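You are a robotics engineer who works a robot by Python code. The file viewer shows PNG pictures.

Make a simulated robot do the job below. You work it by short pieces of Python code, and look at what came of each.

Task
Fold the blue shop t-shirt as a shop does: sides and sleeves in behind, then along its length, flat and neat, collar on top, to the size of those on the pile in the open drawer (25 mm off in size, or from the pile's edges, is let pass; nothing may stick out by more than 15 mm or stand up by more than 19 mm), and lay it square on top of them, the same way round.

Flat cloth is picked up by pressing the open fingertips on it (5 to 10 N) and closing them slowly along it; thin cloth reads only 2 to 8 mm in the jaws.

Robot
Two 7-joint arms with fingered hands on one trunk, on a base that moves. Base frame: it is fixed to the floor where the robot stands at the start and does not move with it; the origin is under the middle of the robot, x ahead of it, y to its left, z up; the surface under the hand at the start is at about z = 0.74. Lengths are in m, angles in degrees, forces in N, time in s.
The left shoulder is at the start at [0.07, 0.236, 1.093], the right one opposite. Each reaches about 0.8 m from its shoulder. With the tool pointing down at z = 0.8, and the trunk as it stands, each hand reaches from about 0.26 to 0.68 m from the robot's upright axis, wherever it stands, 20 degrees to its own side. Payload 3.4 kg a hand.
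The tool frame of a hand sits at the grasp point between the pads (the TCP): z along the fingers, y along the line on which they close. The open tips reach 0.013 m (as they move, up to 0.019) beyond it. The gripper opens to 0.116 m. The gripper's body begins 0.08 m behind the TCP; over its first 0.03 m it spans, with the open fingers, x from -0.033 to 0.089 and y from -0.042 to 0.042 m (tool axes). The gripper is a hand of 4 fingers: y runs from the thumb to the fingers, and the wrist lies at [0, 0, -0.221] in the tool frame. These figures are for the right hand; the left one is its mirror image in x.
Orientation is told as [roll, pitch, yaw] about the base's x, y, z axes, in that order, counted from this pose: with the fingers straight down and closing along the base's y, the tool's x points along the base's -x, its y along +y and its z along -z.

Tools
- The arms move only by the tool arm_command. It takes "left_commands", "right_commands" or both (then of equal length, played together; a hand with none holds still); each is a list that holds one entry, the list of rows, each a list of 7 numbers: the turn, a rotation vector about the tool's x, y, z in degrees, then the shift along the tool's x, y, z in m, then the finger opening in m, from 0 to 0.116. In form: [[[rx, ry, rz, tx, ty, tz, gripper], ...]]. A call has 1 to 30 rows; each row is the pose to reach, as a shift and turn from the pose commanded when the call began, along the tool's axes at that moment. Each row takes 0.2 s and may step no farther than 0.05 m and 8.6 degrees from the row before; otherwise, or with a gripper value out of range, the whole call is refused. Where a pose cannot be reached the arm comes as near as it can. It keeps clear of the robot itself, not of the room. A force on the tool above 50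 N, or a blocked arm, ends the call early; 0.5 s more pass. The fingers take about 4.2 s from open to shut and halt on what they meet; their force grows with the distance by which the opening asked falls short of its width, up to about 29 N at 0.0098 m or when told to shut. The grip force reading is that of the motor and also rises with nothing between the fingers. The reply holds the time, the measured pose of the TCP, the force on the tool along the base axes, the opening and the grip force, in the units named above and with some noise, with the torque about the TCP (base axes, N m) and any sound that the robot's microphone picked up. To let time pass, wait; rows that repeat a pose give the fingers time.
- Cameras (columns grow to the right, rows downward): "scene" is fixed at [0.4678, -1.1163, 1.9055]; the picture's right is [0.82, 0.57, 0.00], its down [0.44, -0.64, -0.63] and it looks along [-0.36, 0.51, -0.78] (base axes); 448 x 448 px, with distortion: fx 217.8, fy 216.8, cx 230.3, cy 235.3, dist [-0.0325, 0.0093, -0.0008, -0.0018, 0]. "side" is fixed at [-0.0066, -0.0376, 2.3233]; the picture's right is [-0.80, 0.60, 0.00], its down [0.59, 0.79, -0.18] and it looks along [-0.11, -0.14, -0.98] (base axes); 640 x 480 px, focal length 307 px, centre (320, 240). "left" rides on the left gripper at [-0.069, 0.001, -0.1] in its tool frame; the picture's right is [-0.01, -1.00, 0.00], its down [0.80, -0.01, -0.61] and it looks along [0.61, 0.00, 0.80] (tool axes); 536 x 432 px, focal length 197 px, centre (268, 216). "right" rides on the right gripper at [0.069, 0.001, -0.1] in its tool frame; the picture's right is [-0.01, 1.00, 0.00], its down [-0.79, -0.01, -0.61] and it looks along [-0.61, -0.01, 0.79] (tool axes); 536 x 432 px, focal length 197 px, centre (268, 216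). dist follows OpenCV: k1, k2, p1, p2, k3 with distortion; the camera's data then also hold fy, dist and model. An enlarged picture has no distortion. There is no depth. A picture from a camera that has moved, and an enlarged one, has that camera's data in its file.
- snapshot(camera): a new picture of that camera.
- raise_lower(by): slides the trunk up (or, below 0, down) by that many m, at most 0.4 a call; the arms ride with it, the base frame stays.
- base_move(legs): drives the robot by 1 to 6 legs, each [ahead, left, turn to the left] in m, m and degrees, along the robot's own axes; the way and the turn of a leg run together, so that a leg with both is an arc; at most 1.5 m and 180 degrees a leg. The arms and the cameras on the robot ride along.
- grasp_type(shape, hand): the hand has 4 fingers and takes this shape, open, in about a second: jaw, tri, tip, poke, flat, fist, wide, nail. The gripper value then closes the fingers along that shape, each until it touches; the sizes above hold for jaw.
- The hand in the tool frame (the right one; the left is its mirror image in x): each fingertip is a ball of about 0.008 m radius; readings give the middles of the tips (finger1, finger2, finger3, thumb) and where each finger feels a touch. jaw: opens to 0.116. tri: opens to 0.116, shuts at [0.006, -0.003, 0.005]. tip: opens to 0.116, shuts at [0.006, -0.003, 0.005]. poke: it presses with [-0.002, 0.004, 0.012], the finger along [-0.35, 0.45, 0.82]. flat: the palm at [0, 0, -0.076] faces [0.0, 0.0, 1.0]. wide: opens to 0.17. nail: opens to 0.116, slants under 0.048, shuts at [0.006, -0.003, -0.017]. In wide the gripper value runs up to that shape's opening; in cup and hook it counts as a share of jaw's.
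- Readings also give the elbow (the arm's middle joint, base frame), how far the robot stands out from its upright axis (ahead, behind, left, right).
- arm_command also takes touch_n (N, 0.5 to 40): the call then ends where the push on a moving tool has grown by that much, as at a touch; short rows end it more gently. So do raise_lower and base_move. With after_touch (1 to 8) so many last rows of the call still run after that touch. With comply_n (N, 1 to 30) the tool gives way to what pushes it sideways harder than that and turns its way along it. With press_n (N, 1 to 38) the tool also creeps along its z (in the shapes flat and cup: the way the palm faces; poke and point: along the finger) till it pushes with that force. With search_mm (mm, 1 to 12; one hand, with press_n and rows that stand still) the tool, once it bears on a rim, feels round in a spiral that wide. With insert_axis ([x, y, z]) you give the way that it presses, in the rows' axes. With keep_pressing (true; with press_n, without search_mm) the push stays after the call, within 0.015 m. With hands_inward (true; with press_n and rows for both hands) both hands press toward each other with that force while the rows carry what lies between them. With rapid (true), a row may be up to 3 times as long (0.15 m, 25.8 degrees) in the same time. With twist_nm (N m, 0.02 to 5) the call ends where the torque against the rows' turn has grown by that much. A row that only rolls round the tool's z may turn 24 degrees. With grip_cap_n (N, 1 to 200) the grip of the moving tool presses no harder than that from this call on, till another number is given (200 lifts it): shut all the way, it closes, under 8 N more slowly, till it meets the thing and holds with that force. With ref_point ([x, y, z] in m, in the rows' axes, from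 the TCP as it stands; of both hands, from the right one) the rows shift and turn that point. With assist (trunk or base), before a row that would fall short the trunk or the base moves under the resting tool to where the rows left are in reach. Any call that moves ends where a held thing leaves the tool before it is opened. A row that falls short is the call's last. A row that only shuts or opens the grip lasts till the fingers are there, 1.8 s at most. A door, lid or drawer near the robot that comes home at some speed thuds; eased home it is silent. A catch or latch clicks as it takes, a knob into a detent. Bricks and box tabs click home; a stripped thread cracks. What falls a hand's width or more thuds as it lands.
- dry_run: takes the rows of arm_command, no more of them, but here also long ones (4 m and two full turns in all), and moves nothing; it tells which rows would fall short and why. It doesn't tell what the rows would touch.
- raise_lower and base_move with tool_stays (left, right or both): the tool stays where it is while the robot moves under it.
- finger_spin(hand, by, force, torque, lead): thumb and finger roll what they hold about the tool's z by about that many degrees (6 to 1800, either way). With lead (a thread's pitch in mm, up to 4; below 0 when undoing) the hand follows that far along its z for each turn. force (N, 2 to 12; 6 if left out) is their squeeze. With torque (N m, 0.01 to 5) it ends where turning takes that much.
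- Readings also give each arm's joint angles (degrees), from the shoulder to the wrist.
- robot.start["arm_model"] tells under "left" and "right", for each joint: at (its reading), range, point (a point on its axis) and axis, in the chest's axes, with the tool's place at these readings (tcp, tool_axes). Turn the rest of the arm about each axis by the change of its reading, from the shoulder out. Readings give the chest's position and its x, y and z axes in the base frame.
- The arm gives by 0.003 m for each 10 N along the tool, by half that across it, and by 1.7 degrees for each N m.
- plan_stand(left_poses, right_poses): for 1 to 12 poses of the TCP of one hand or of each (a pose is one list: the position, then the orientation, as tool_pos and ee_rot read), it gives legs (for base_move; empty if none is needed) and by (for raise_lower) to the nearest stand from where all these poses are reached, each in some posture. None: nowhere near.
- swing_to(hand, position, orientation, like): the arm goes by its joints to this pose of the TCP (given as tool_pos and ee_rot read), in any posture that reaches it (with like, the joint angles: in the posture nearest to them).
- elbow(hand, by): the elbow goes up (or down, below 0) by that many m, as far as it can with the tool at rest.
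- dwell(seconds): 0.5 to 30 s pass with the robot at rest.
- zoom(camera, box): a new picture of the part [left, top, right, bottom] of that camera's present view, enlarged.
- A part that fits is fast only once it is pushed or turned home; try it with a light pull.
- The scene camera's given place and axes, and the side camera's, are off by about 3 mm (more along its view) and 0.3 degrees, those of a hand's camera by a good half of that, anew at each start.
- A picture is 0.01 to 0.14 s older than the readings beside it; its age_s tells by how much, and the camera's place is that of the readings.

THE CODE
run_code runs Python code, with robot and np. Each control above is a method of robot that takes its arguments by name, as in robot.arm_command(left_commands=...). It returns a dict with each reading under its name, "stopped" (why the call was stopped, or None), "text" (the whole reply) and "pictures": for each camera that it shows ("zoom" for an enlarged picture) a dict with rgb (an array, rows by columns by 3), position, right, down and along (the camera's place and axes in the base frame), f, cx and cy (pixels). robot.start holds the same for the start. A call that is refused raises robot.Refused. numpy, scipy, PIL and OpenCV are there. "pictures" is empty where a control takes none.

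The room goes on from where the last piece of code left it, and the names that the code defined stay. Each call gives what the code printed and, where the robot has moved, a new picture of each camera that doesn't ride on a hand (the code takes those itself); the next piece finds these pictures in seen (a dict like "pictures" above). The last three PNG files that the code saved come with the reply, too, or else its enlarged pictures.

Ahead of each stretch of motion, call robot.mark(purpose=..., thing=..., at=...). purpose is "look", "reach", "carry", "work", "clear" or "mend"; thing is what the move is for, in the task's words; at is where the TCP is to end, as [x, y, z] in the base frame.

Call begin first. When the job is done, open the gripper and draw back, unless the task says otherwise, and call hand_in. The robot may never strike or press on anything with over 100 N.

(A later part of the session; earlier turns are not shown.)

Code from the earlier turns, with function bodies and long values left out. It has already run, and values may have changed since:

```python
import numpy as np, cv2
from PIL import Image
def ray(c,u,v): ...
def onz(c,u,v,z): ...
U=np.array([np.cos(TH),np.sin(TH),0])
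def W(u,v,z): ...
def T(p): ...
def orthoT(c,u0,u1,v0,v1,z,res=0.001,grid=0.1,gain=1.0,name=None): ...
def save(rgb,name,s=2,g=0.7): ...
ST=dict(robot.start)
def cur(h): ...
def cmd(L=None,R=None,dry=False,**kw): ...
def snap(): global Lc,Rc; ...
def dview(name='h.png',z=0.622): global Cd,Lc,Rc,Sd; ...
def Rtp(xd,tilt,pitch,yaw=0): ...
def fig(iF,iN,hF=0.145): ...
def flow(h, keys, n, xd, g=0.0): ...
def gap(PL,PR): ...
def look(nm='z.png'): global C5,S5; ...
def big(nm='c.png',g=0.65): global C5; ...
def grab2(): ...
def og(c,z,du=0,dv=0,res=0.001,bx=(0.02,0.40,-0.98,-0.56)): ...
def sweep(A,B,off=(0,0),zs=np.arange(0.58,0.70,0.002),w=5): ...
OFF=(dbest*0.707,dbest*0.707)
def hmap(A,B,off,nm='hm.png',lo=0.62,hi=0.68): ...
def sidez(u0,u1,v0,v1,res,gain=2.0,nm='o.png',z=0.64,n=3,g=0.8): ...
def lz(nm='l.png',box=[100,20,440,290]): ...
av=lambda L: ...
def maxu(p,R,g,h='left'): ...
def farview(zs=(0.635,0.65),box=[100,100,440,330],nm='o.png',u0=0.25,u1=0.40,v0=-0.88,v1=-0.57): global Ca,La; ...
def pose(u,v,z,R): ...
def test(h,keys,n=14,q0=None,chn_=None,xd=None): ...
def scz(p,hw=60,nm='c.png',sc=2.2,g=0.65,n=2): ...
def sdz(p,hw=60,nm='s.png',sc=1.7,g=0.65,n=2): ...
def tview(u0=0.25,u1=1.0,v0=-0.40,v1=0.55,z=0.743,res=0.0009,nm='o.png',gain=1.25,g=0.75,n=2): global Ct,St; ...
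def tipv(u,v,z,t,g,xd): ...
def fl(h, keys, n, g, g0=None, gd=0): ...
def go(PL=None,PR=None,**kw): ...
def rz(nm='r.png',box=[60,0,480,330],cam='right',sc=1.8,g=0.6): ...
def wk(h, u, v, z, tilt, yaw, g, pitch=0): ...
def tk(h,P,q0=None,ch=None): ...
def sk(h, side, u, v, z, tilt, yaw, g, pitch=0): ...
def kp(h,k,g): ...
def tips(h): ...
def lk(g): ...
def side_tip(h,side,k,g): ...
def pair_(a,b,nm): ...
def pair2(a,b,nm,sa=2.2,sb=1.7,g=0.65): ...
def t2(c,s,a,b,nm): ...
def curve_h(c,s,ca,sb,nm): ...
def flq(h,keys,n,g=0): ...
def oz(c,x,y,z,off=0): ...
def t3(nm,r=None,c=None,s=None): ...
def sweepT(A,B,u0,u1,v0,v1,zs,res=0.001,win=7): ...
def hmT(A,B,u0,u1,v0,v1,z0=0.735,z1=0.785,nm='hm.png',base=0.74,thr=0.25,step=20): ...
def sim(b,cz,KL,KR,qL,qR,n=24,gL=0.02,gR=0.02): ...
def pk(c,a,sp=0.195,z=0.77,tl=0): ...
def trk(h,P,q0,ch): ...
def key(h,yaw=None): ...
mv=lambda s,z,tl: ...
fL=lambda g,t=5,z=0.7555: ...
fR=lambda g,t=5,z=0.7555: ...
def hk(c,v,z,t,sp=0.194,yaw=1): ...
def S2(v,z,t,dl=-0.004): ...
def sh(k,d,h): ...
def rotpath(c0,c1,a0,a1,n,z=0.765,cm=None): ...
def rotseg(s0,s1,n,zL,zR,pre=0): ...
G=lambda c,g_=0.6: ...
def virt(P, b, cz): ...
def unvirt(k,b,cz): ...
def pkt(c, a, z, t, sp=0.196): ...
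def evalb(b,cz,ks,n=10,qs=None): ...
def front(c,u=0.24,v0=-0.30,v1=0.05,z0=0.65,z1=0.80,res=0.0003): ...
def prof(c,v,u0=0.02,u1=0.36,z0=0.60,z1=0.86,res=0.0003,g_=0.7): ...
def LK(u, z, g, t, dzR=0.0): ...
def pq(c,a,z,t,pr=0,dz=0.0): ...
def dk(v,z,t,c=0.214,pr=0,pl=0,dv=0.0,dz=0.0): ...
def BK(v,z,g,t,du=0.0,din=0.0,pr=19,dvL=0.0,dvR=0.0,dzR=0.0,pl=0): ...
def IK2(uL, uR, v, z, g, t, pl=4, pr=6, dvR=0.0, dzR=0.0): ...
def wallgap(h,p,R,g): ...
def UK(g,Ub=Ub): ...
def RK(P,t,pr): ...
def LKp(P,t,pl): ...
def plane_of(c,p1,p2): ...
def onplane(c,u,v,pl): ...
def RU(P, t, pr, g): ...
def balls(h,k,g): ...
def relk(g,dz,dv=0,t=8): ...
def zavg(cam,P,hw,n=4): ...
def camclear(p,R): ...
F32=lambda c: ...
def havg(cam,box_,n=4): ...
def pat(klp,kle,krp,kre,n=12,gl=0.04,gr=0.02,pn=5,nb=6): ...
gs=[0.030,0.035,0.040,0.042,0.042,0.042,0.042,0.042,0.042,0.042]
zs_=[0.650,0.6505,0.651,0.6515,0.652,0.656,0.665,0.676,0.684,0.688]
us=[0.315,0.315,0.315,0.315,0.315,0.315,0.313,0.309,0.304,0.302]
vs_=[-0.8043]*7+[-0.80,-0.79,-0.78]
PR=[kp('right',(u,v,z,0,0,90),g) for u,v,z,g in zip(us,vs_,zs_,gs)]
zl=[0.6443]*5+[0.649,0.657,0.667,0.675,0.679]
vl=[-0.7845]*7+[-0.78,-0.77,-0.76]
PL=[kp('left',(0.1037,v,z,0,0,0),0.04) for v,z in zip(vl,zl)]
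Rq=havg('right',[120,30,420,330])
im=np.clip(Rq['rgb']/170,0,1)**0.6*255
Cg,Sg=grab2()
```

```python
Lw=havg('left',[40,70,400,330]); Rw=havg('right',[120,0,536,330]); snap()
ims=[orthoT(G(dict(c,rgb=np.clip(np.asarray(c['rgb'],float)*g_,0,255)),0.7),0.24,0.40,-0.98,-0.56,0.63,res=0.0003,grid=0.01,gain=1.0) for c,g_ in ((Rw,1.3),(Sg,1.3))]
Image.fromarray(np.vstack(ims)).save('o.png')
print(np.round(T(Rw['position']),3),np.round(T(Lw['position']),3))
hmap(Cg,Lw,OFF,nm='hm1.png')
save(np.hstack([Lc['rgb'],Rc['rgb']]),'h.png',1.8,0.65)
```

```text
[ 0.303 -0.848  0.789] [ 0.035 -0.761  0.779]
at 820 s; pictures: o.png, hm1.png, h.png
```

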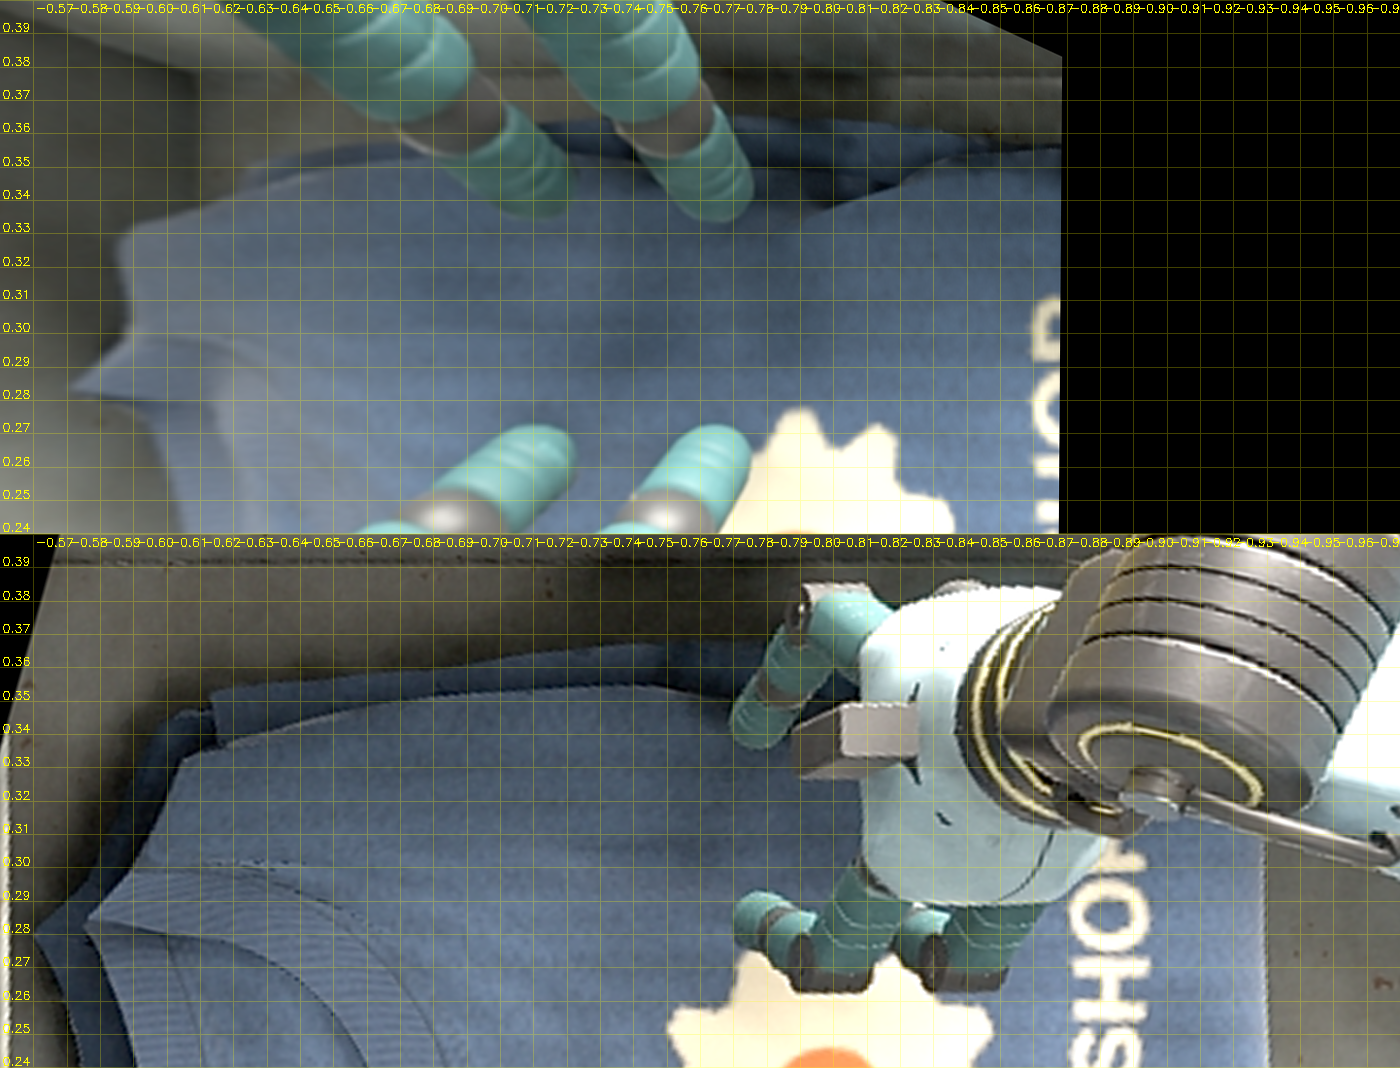

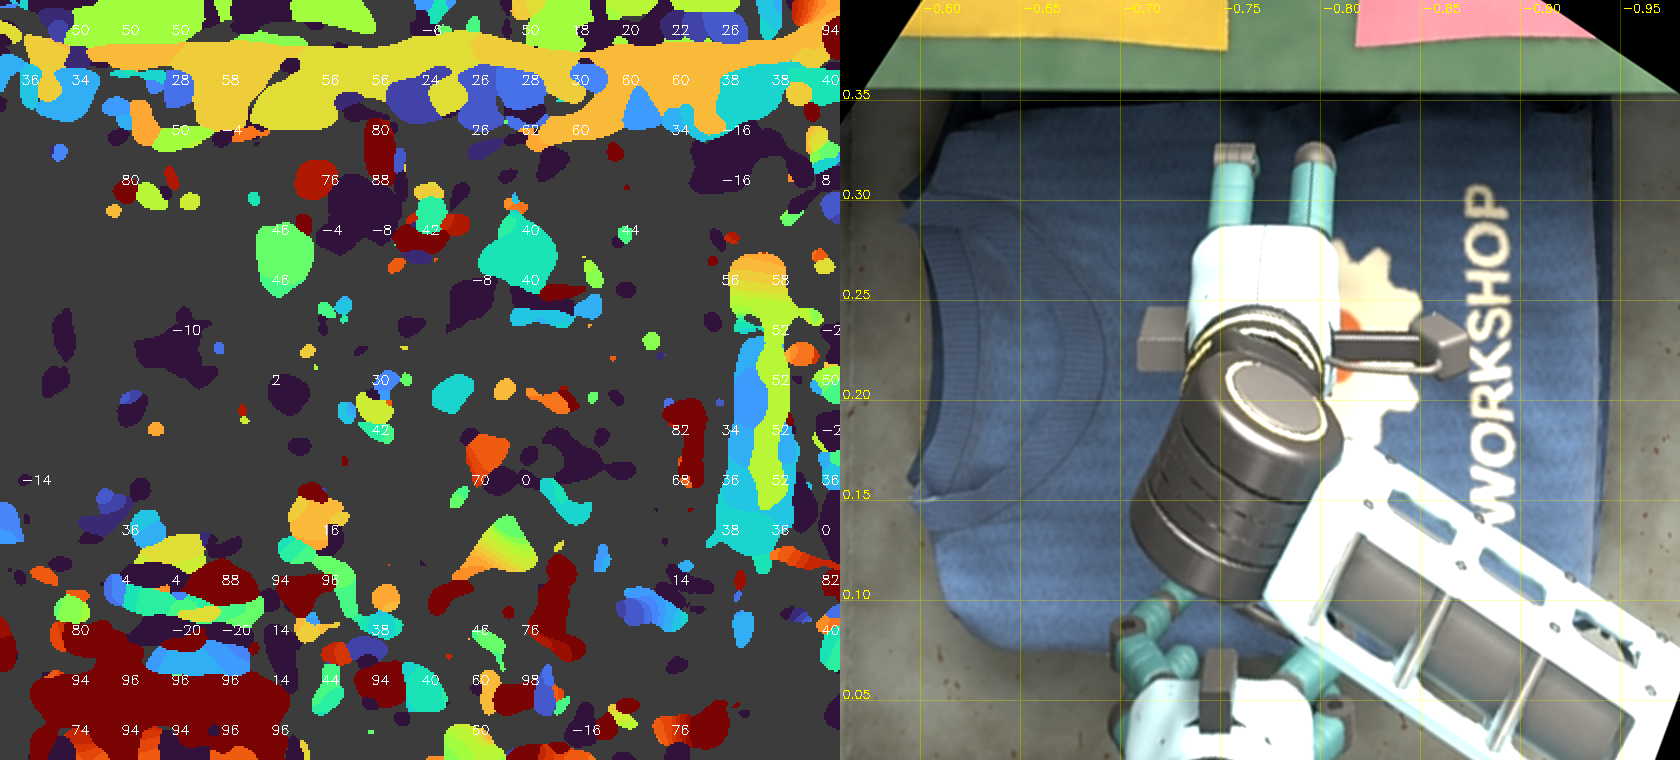

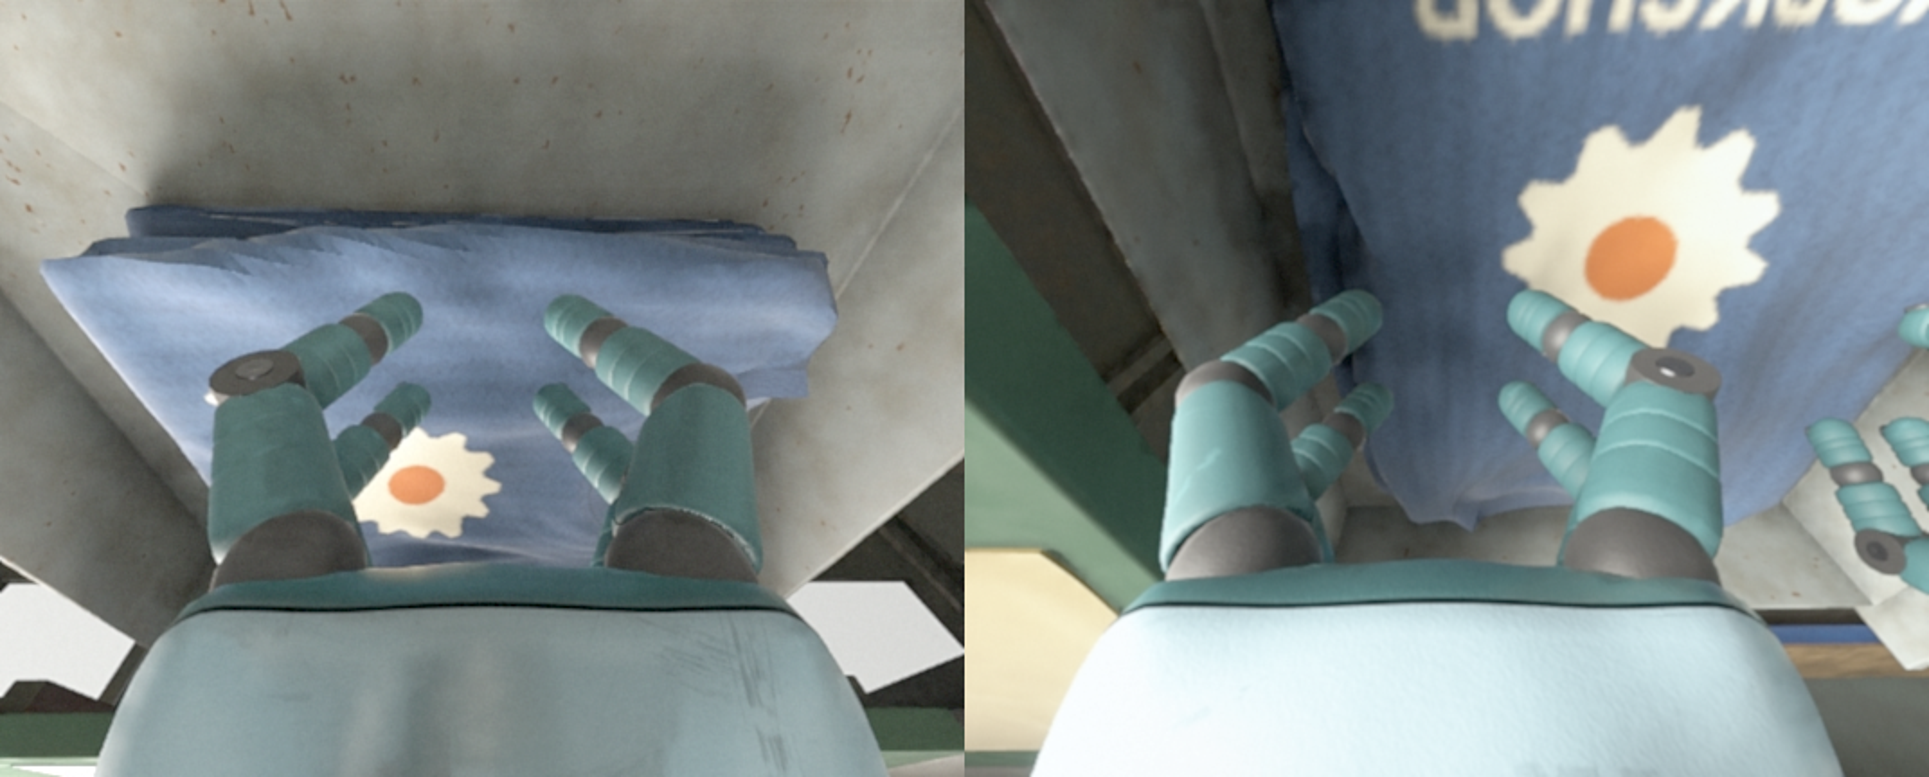

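```python
def onu(c,x,y,u):
    o,d=ray(c,x,y); return T(o+d*(u-o@U+ (o@U-T(o)[0]))/(d@U))
for u in (0.385,0.39,0.395):
    print(u,[np.round(onu(Rc,(x-965)/1.8,y/1.8,u),3) for x,y in [(968,200),(1160,445),(1040,552),(1120,615)]])
Rg=havg('right',[0,60,240,400]); save(np.clip(Rg['rgb']*1.4,0,255).astype(np.uint8),'z.png',2,0.7)
def RO(P,t,g):
    # right key at yaw 90 from the middle of the OUTER (+u) ball pair
    R=Rtp(-1,t,0,90); e=R[:,1]*np.sign(R[:,1]@U); return (*T(W(*P)-e*(g/2+0.008)-R[:,2]*0.005),t,0,90)
for t in (8,-8): k=RO((0.375,-0.757,0.631),t,0.116); print(t,np.round(k,4),balls('right',k,0.116))
def slabgap(p,R,g,u0=0.388,z0=0.698):
    e=R[:,1]*np.sign(R[:,1]@U); yb=g/2+0.008; kn=np.interp(yb,[0.008,0.038,0.066],[0.042,0.054,0.058]); kz=np.interp(yb,[0.008,0.038,0.066],[-0.030,-0.038,-0.04]); m=9
    pts=[(yb+(kn-yb)*s,0.005+(kz-0.005)*s,0.009+0.003*s) for s in np.linspace(0,1,6)]+[(kn+(0.028-kn)*s,kz+(-0.08-kz)*s,0.012) for s in np.linspace(0,1,7)]+[(0.042,z,0.0) for z in (-0.08,-0.095,-0.11,-0.13)]
    for y,z,r_ in pts:
        for x in (-0.019,0.019):
            q=T(p+e*y+R[:,2]*z+R[:,0]*x); m=min(m,np.hypot(max(0,u0-q[0]),max(0,z0-q[2],q[2]-0.742))-r_)
    return round(float(m),4)
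```

```text
0.385 [array([ 0.385, -0.838,  0.72 ]), array([ 0.385, -0.775,  0.717]), array([ 0.385, -0.78 ,  0.751]), array([ 0.385, -0.75 ,  0.752])]
0.39 [array([ 0.39 , -0.837,  0.716]), array([ 0.39 , -0.771,  0.713]), array([ 0.39 , -0.776,  0.749]), array([ 0.39 , -0.745,  0.75 ])]
0.395 [array([ 0.395, -0.837,  0.712]), array([ 0.395, -0.766,  0.709]), array([ 0.395, -0.771,  0.747]), array([ 0.395, -0.739,  0.748])]
8 [ 0.3089 -0.757   0.6268  8.      0.     90.    ] [[ 0.2443 -0.776   0.6126]
 [ 0.2443 -0.738   0.6126]
 [ 0.375  -0.776   0.631 ]
 [ 0.375  -0.738   0.631 ]]
-8 [ 0.3103 -0.757   0.6451 -8.      0.     90.    ] [[ 0.2443 -0.776   0.6494]
 [ 0.2443 -0.738   0.6494]
 [ 0.375  -0.776   0.631 ]
 [ 0.375  -0.738   0.631 ]]
at 820 s; pictures: z.png
```

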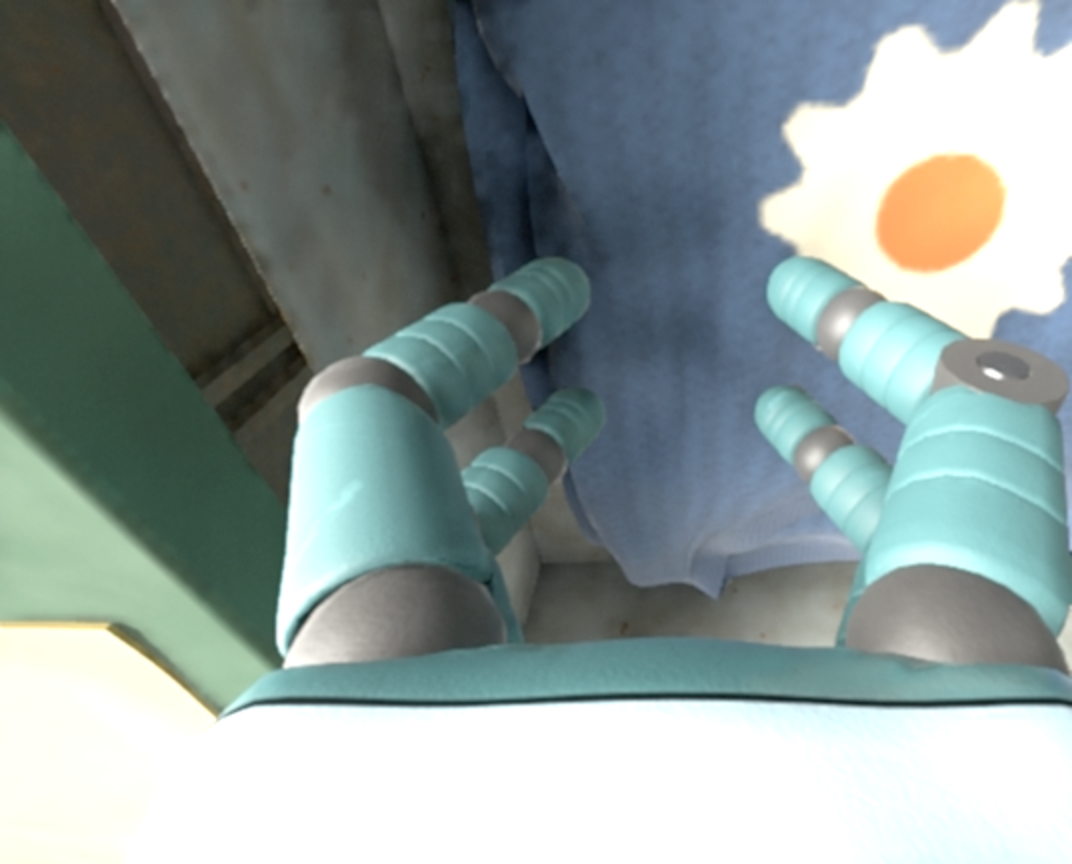

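```python
ut=[T(onz(Rg,x/2,y/2,0.74)) for x,y in [(5,410),(275,665)]]; print(np.round(ut,4))
print([np.round(onu(Rg,x/2,y/2,ut[0][0]),4) for x,y in [(3,122),(285,505)]])
kr0=key('right',90)
kA=(0.303,-0.762,0.676,-7,0,90); kB=RO((0.376,-0.757,0.645),-9,0.116); kC=RO((0.377,-0.757,0.630),-9,0.116)
PR=fl('right',[kr0,kA,kB,kC],18,0.116,g0=0.041)
print([(round(T(p[0])[2],3),round(p[2],3),slabgap(*p,z0=0.71)) for p in PR])
print(cmd(None,PR,dry=True)['text'][:120],min(gap([cur('left')]*18,PR)),balls('right',kC,0.116))
```

```text
[[ 0.3867 -0.8101  0.74  ]
 [ 0.3863 -0.7433  0.74  ]]
[array([ 0.3867, -0.8386,  0.7183]), array([ 0.3867, -0.7668,  0.718 ])]
[(np.float64(0.687), 0.046, 0.0219), (np.float64(0.687), 0.052, 0.0203), (np.float64(0.685), 0.058, 0.0186), (np.float64(0.684), 0.063, 0.0172), (np.float64(0.682), 0.069, 0.0161), (np.float64(0.681), 0.074, 0.015), (np.float64(0.678), 0.08, 0.0139), (np.float64(0.676), 0.085, 0.013), (np.float64(0.673), 0.09, 0.0115), (np.float64(0.669), 0.096, 0.0099), (np.float64(0.666), 0.102, 0.0092), (np.float64(0.662), 0.107, 0.0085), (np.float64(0.659), 0.112, 0.0095), (np.float64(0.655), 0.116, 0.0102), (np.float64(0.652), 0.116, 0.0115), (np.float64(0.65), 0.116, 0.0129), (np.float64(0.647), 0.116, 0.0137), (np.float64(0.645), 0.116, 0.0145)]
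right hand would fall short: row 12, 13, 14, 15, 16, 17, 18 (row 12: joint 2 at its end (1 is at the shoulder); short by 0.099 [[ 0.2466 -0.776   0.6506]
 [ 0.2466 -0.738   0.6506]
 [ 0.377  -0.776   0.63  ]
 [ 0.377  -0.738   0.63  ]]
at 820 s; pictures: scene, side
```

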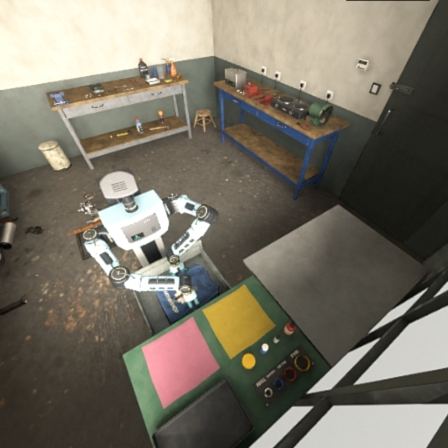

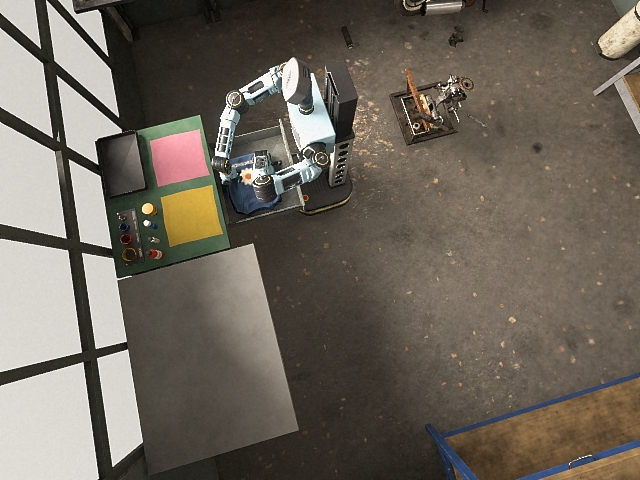

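```python
def RO(P,t,g,pt=0):
    R=Rtp(-1,t,pt,90); e=R[:,1]*np.sign(R[:,1]@U); return (*T(W(*P)-e*(g/2+0.008)-R[:,2]*0.005),t,pt,90)
for v,pt in ((-0.757,5),(-0.757,-5),(-0.765,0),(-0.765,4),(-0.765,-4),(-0.775,0)):
    kA=(0.303,v-0.003,0.676,-7,pt*0.7,90); kB=RO((0.376,v,0.645),-9,0.116,pt); kC=RO((0.377,v,0.630),-9,0.116,pt)
    PR=fl('right',[kr0,kA,kB,kC],18,0.116,g0=0.041)
    print(v,pt,cmd(None,PR,dry=True)['text'][:330].split('right fingertips')[0],np.round(T(PR[-1][0]-0.221*PR[-1][1][:,2]),3))
```

```text
-0.757 5 right hand would fall short: row 10, 11, 12, 13, 14, 15, 16, 17, 18 (row 10: joint 2 at its end (1 is at the shoulder); short by 0.005 m and 1.0 degrees; no clear posture reaches the last pose from here; it does with the base 0.1 m ahead and 0.0 to the left; it does with the tool turned by [-11.0, -28.0, 3.0] degrees about the b [ 0.347 -0.737  0.863]
-0.757 -5 every row is in reach
 [ 0.347 -0.777  0.863]
-0.765 0 right hand would fall short: row 13, 14, 15, 16, 17, 18 (row 13: the arm would meet the robot's body; short by 0.005 m and 0.0 degrees; the last pose is in reach with the trunk moved by -0.05 m; with assist the robot looks for a place from which the rows are in reach)
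 [ 0.347 -0.765  0.864]
-0.765 4 right hand would fall short: row 11, 12, 13, 14, 15, 16, 17, 18 (row 11: joint 2 at its end (1 is at the shoulder); short by 0.006 m and 1.0 degrees; the last pose is in reach with the trunk moved by -0.1 m; with assist the robot looks for a place from which the rows are in reach)
 [ 0.347 -0.749  0.863]
-0.765 -4 every row is in reach
 [ 0.347 -0.781  0.863]
-0.775 0 every row is in reach
 [ 0.347 -0.775  0.864]
at 820 s; pictures: scene, side
```

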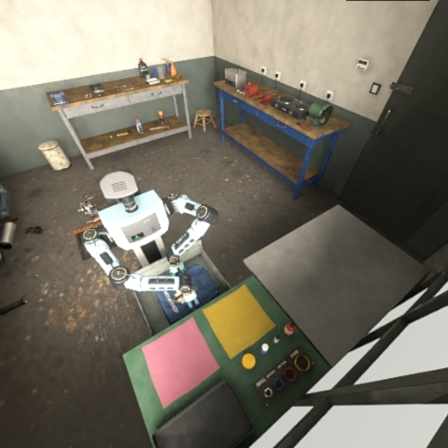

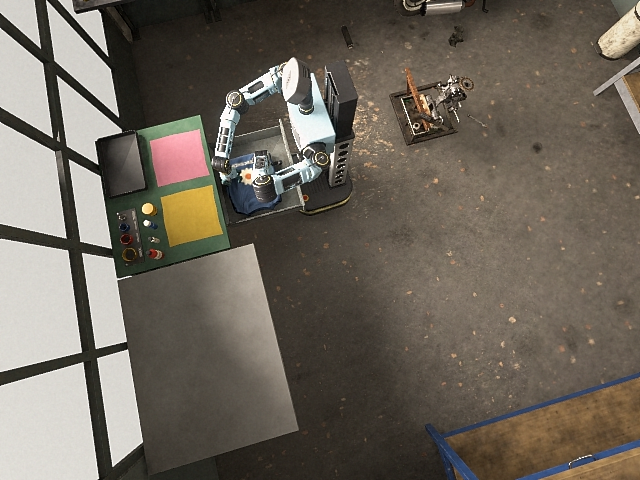

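```python
v,pt=-0.765,-4
kA=(0.303,v-0.003,0.676,-7,pt*0.7,90); kB=RO((0.376,v,0.645),-9,0.116,pt); kC=RO((0.377,v,0.630),-9,0.116,pt)
PR=fl('right',[kr0,kA,kB,kC],18,0.116,g0=0.041)
print(min(slabgap(*p,u0=0.386,z0=0.715) for p in PR))
robot.mark(purpose='reach',thing='blue shop t-shirt',at=[float(x) for x in PR[-1][0]])
r=go(None,PR)
print(ST['right_fingertips'])
Rg=havg('right',[60,40,360,340]); save(np.clip(Rg['rgb']*1.5,0,255).astype(np.uint8),'z.png',2.4,0.7)
Sz=zavg('side',(0.33,-0.77,0.63),40,3)
Image.fromarray(orthoT(G(dict(Sz,rgb=np.clip(Sz['rgb']*1.3,0,255)),0.7),0.24,0.42,-0.98,-0.56,0.63,res=0.0003,grid=0.02)).save('o.png')
```

```text
0.0087
t 824.5 stopped None base [-0.208 -0.841  2.3  ] chest z 1.0182 out [0.61, 0.26, 0.37, 0.3]
left T [ 0.1038 -0.7597  0.6786] rot [-0.3, 0.2, 158.6] F [-0.1 -0.  -0.4] w 0.0396 gf 0.0 elb [ 0.106 -0.522  1.09 ] q [ 110.   19. -131.  125.   86.  -52.    8.]
right T [ 0.3134 -0.7655  0.6451] rot [8.8, -4.0, 68.5] F [ 0.4 -0.2  0.2] w 0.1162 gf 0.0 elb [ 0.11  -0.96   0.944] q [ 74. -16. -95.  23. -87.  79.  41.]
[[0.0196, 0.0653, 0.0051], [-0.0187, 0.0663, 0.0054], [-0.0195, -0.0658, 0.0048], [0.0188, -0.0666, 0.0053]]
at 824 s; pictures: scene, side, z.png, o.png
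```

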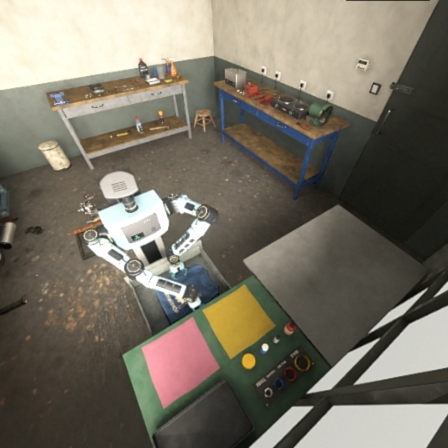

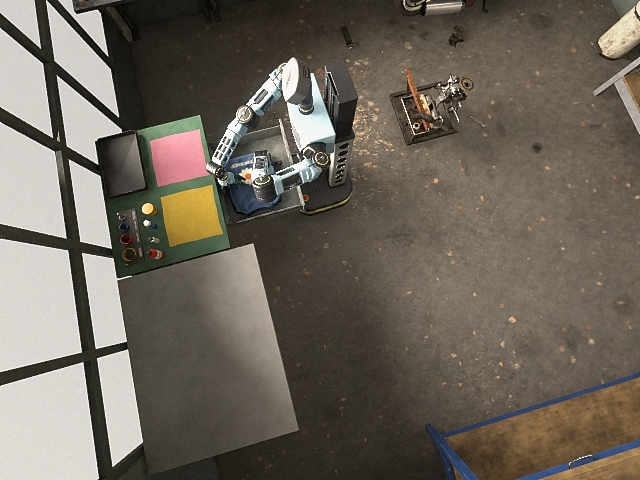

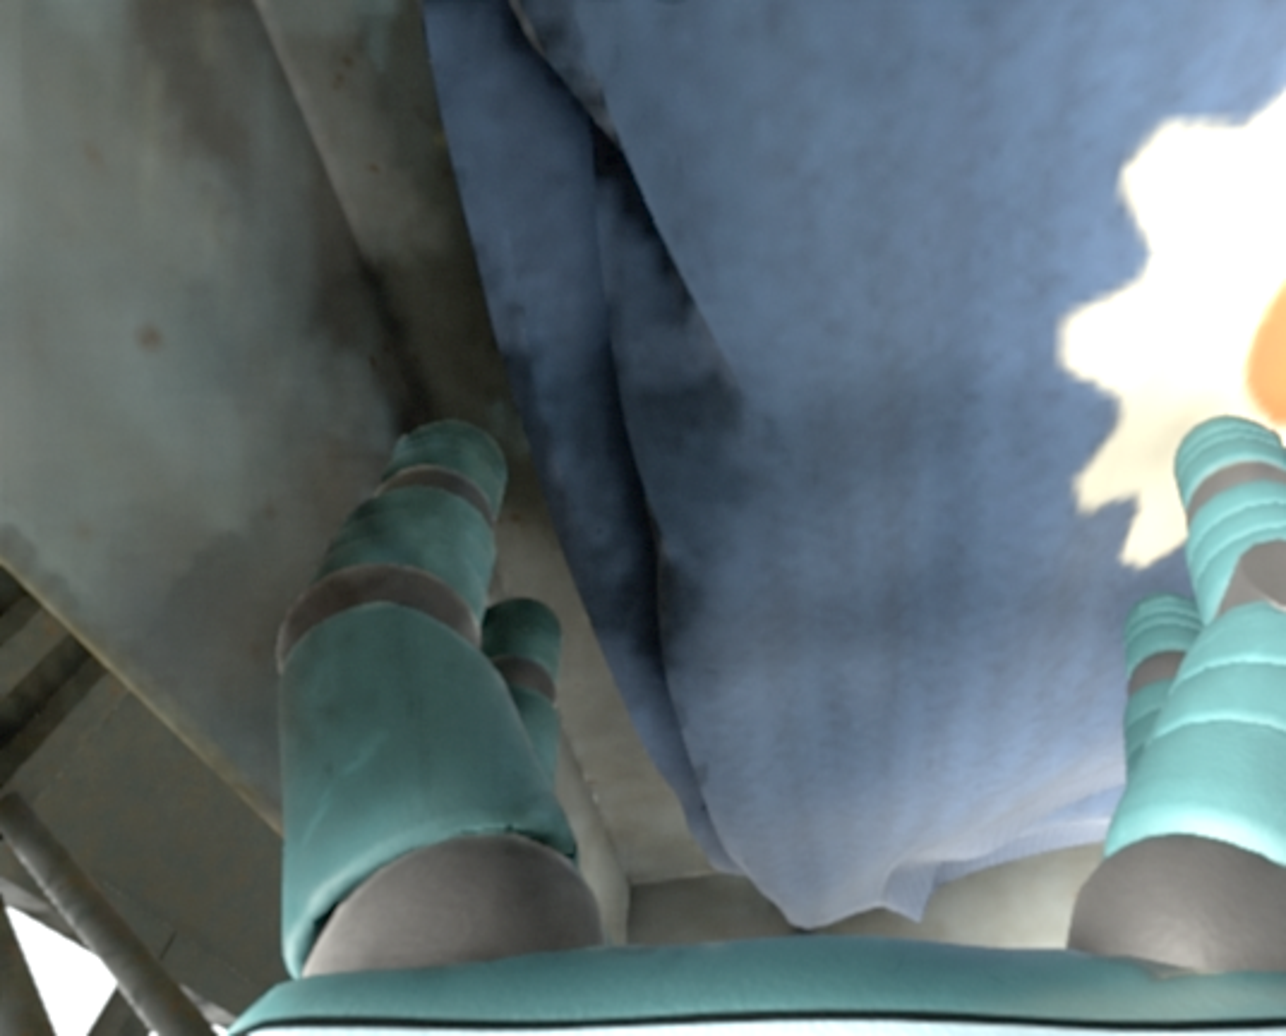

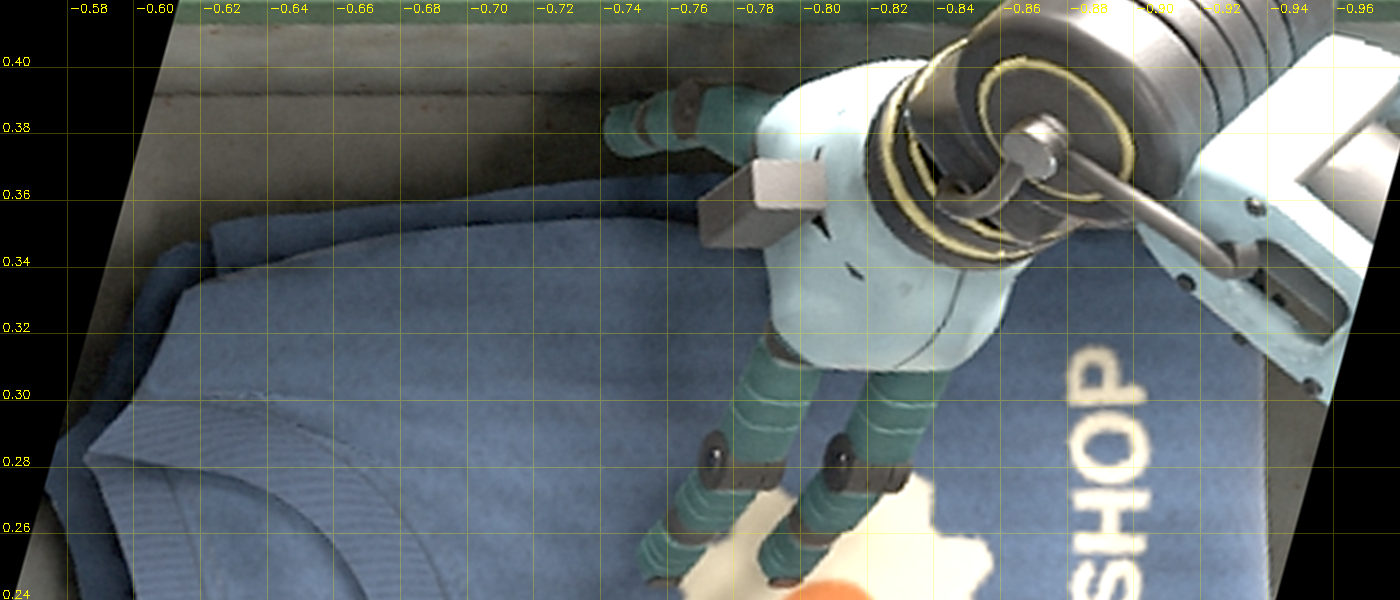

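```python
kr0=key('right',90); kD=RO((0.360,v,0.629),-9,0.116,pt)
robot.mark(purpose='work',thing='blue shop t-shirt',at=[float(x) for x in W(*kD[:3])])
PR=fl('right',[kr0,kD],8,0.116)
r=go(None,PR)
Rg=havg('right',[60,40,360,340]); save(np.clip(Rg['rgb']*1.5,0,255).astype(np.uint8),'z.png',2.4,0.7)
Sz=zavg('side',(0.33,-0.77,0.63),44,3)
Image.fromarray(orthoT(G(dict(Sz,rgb=np.clip(Sz['rgb']*1.3,0,255)),0.7),0.24,0.42,-0.98,-0.56,0.63,res=0.0003,grid=0.02)).save('o.png')
```

```text
t 827.2 stopped None base [-0.208 -0.841  2.3  ] chest z 1.0182 out [0.6, 0.26, 0.37, 0.3]
left T [ 0.1038 -0.7597  0.6786] rot [-0.3, 0.2, 158.6] F [ 0.1  0.  -0.2] w 0.0396 gf 0.1 elb [ 0.106 -0.522  1.09 ] q [ 110.   19. -131.  125.   86.  -52.    8.]
right T [ 0.2949 -0.7673  0.6451] rot [9.0, -4.0, 68.8] F [ 0.4 -0.9  0.1] w 0.1162 gf 0.1 elb [ 0.125 -0.997  0.943] q [ 74.  -8. -96.  40. -88.  78.  49.]
at 827 s; pictures: scene, side, z.png, o.png
```

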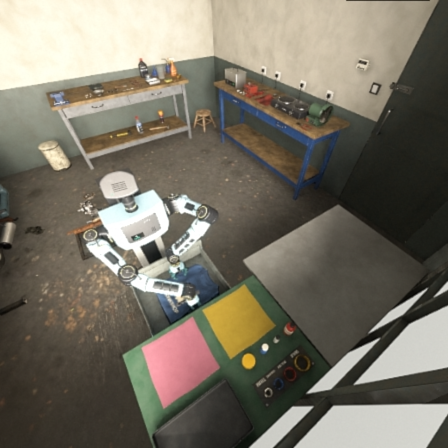

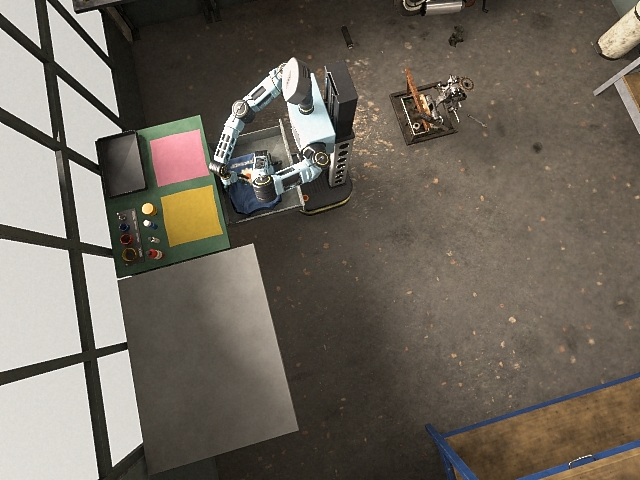

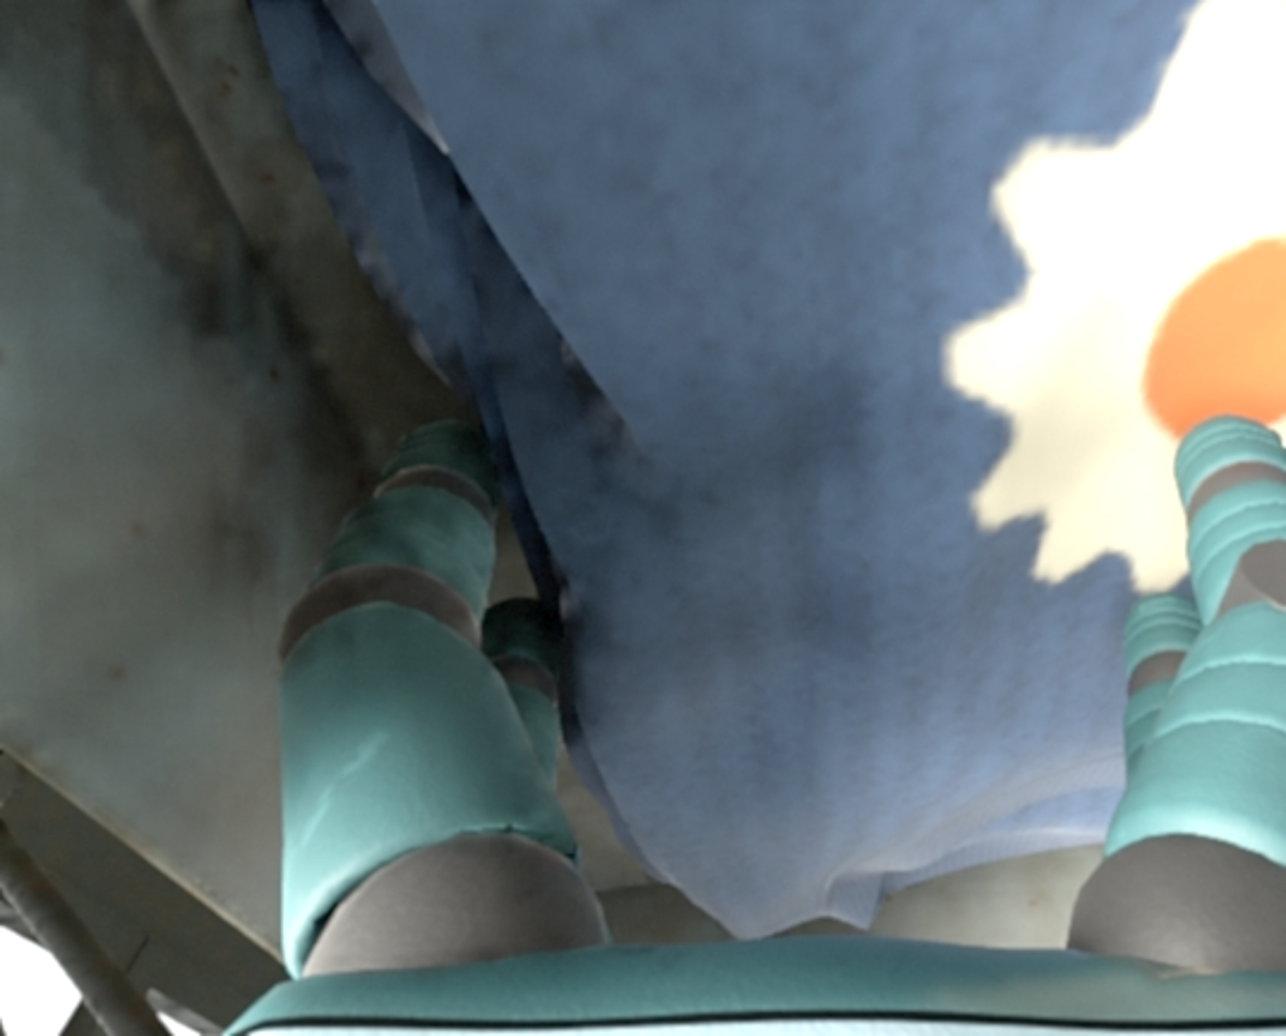

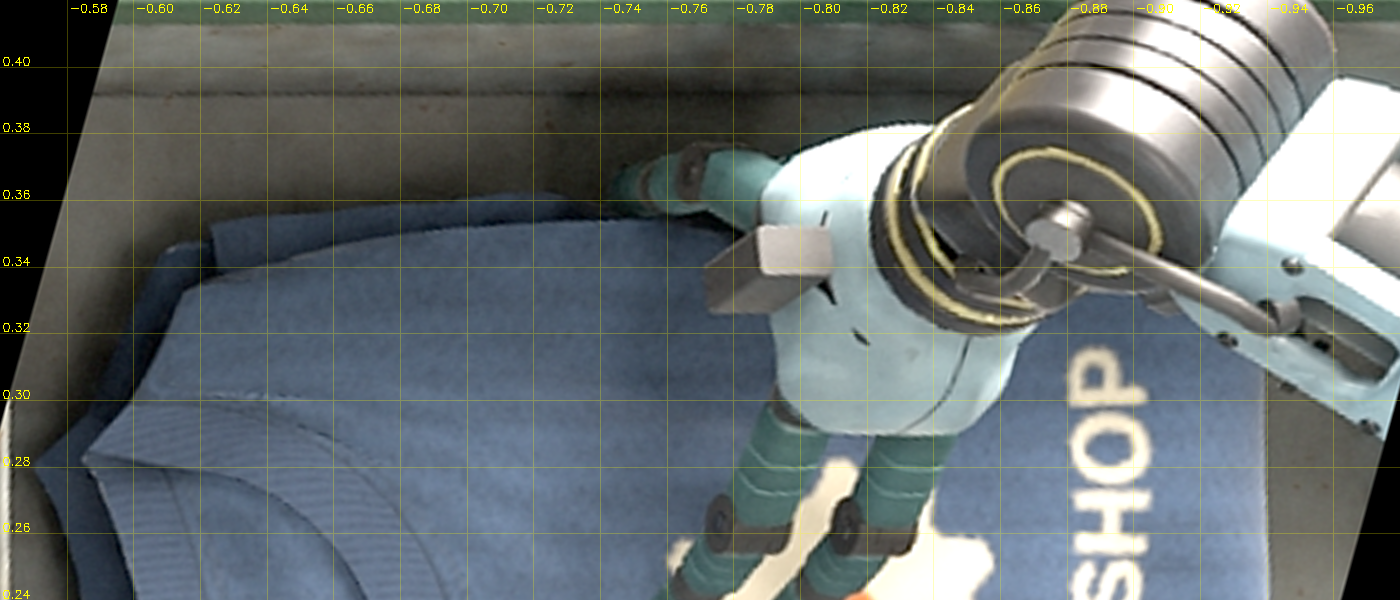

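```python
kr0=key('right',90); kE=RO((0.373,-0.775,0.629),-9,0.116,pt); kF=RO((0.374,-0.832,0.629),-9,0.116,0)
print(balls('right',kF,0.116))
PR=fl('right',[kr0,kE,kF],10,0.116)
print(min(slabgap(*p,u0=0.386,z0=0.715) for p in PR))
robot.mark(purpose='reach',thing='blue shop t-shirt',at=[float(x) for x in W(*kF[:3])])
r=go(None,PR)
Rg=havg('right',[60,40,360,340]); save(np.clip(Rg['rgb']*1.5,0,255).astype(np.uint8),'z.png',2.4,0.7)
Sz=zavg('side',(0.33,-0.77,0.63),44,3)
Image.fromarray(orthoT(G(dict(Sz,rgb=np.clip(Sz['rgb']*1.3,0,255)),0.7),0.24,0.42,-0.98,-0.56,0.63,res=0.0003,grid=0.02)).save('o.png')
```

```text
[[ 0.2436 -0.851   0.6496]
 [ 0.2436 -0.813   0.6496]
 [ 0.374  -0.851   0.629 ]
 [ 0.374  -0.813   0.629 ]]
0.0182
t 829.6 stopped None base [-0.208 -0.841  2.3  ] chest z 1.0182 out [0.61, 0.26, 0.37, 0.29]
left T [ 0.1037 -0.7599  0.6786] rot [-0.3, 0.2, 158.6] F [ 0.3  0.1 -0.3] w 0.0396 gf 0.1 elb [ 0.106 -0.522  1.09 ] q [ 110.   19. -131.  125.   86.  -52.    8.]
right T [ 0.3094 -0.8317  0.6436] rot [9.0, -0.1, 68.8] F [ 0.3 -0.6  0.9] w 0.1162 gf 0.0 elb [ 0.134 -1.04   0.947] q [ 76.   1. -98.  48. -88.  80.  49.]
at 830 s; pictures: scene, side, z.png, o.png
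```

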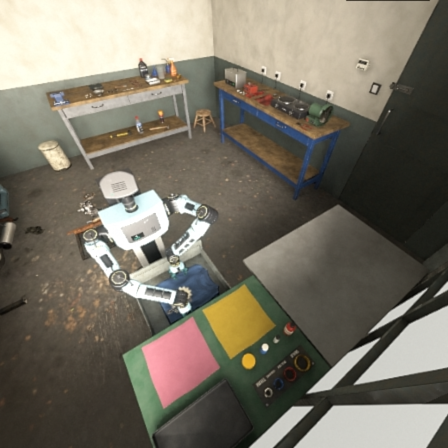

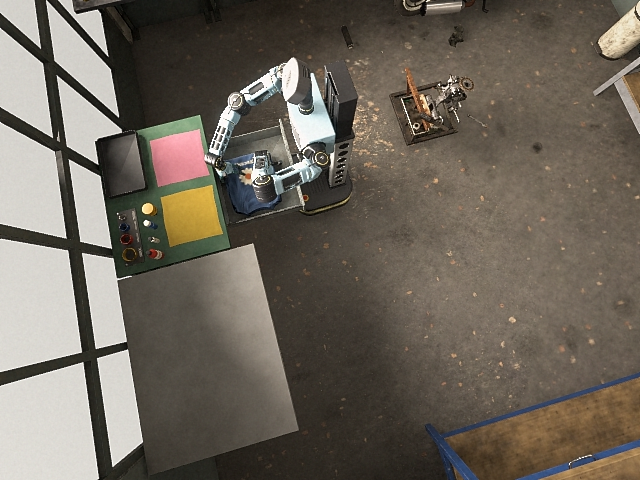

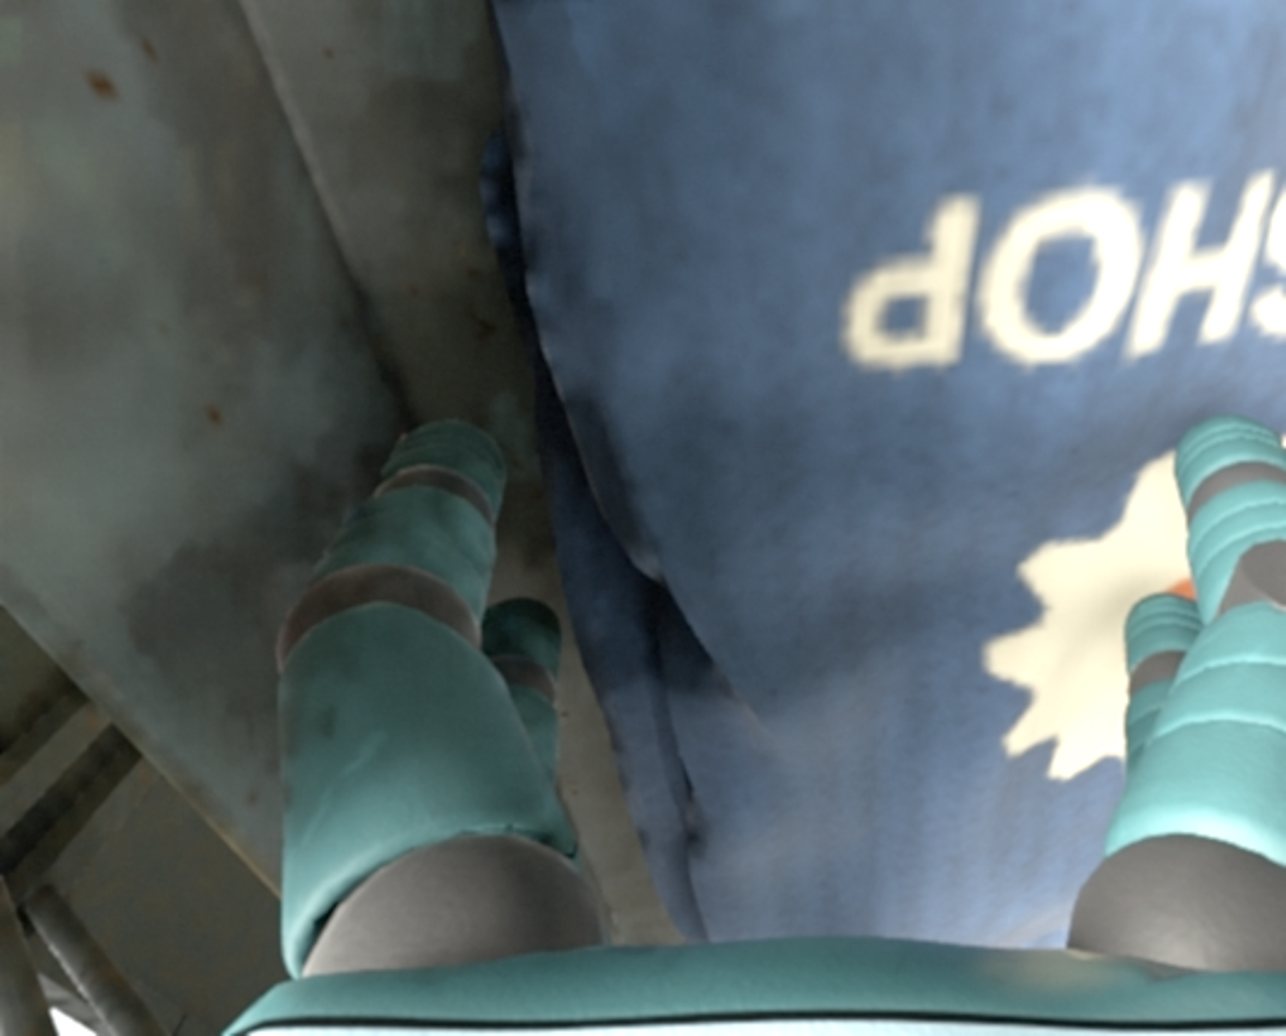

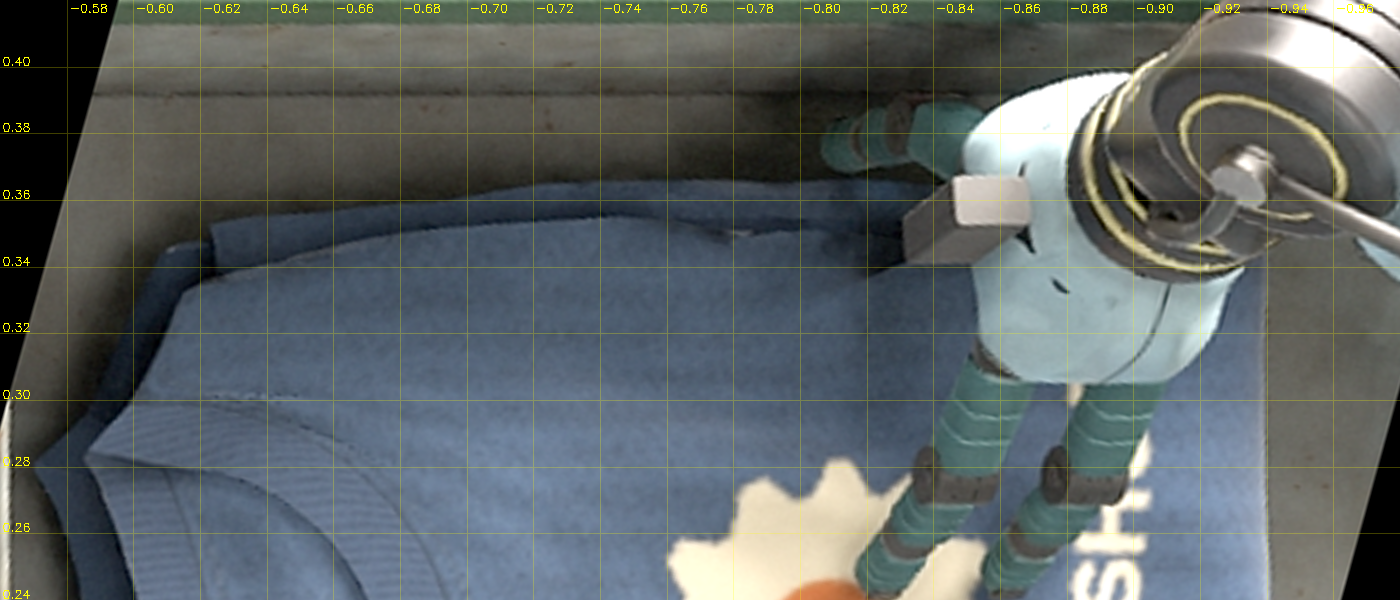

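```python
Sz=zavg('side',(0.21,-0.65,0.63),36,6); Cz=zavg('scene',(0.21,-0.65,0.63),30,6)
Image.fromarray(np.hstack([orthoT(G(dict(c,rgb=np.clip(c['rgb']*g_,0,255)),0.7),0.05,0.38,-0.75,-0.55,0.63,res=0.00028,grid=0.02) for c,g_ in ((Sz,1.2),(Cz,1.1))])).save('o.png')
Lg=havg('left',[380,100,500,240]); save(np.clip(Lg['rgb']*1.1,0,255).astype(np.uint8),'z.png',2,0.7)
```

```text
at 830 s; pictures: o.png, z.png
```

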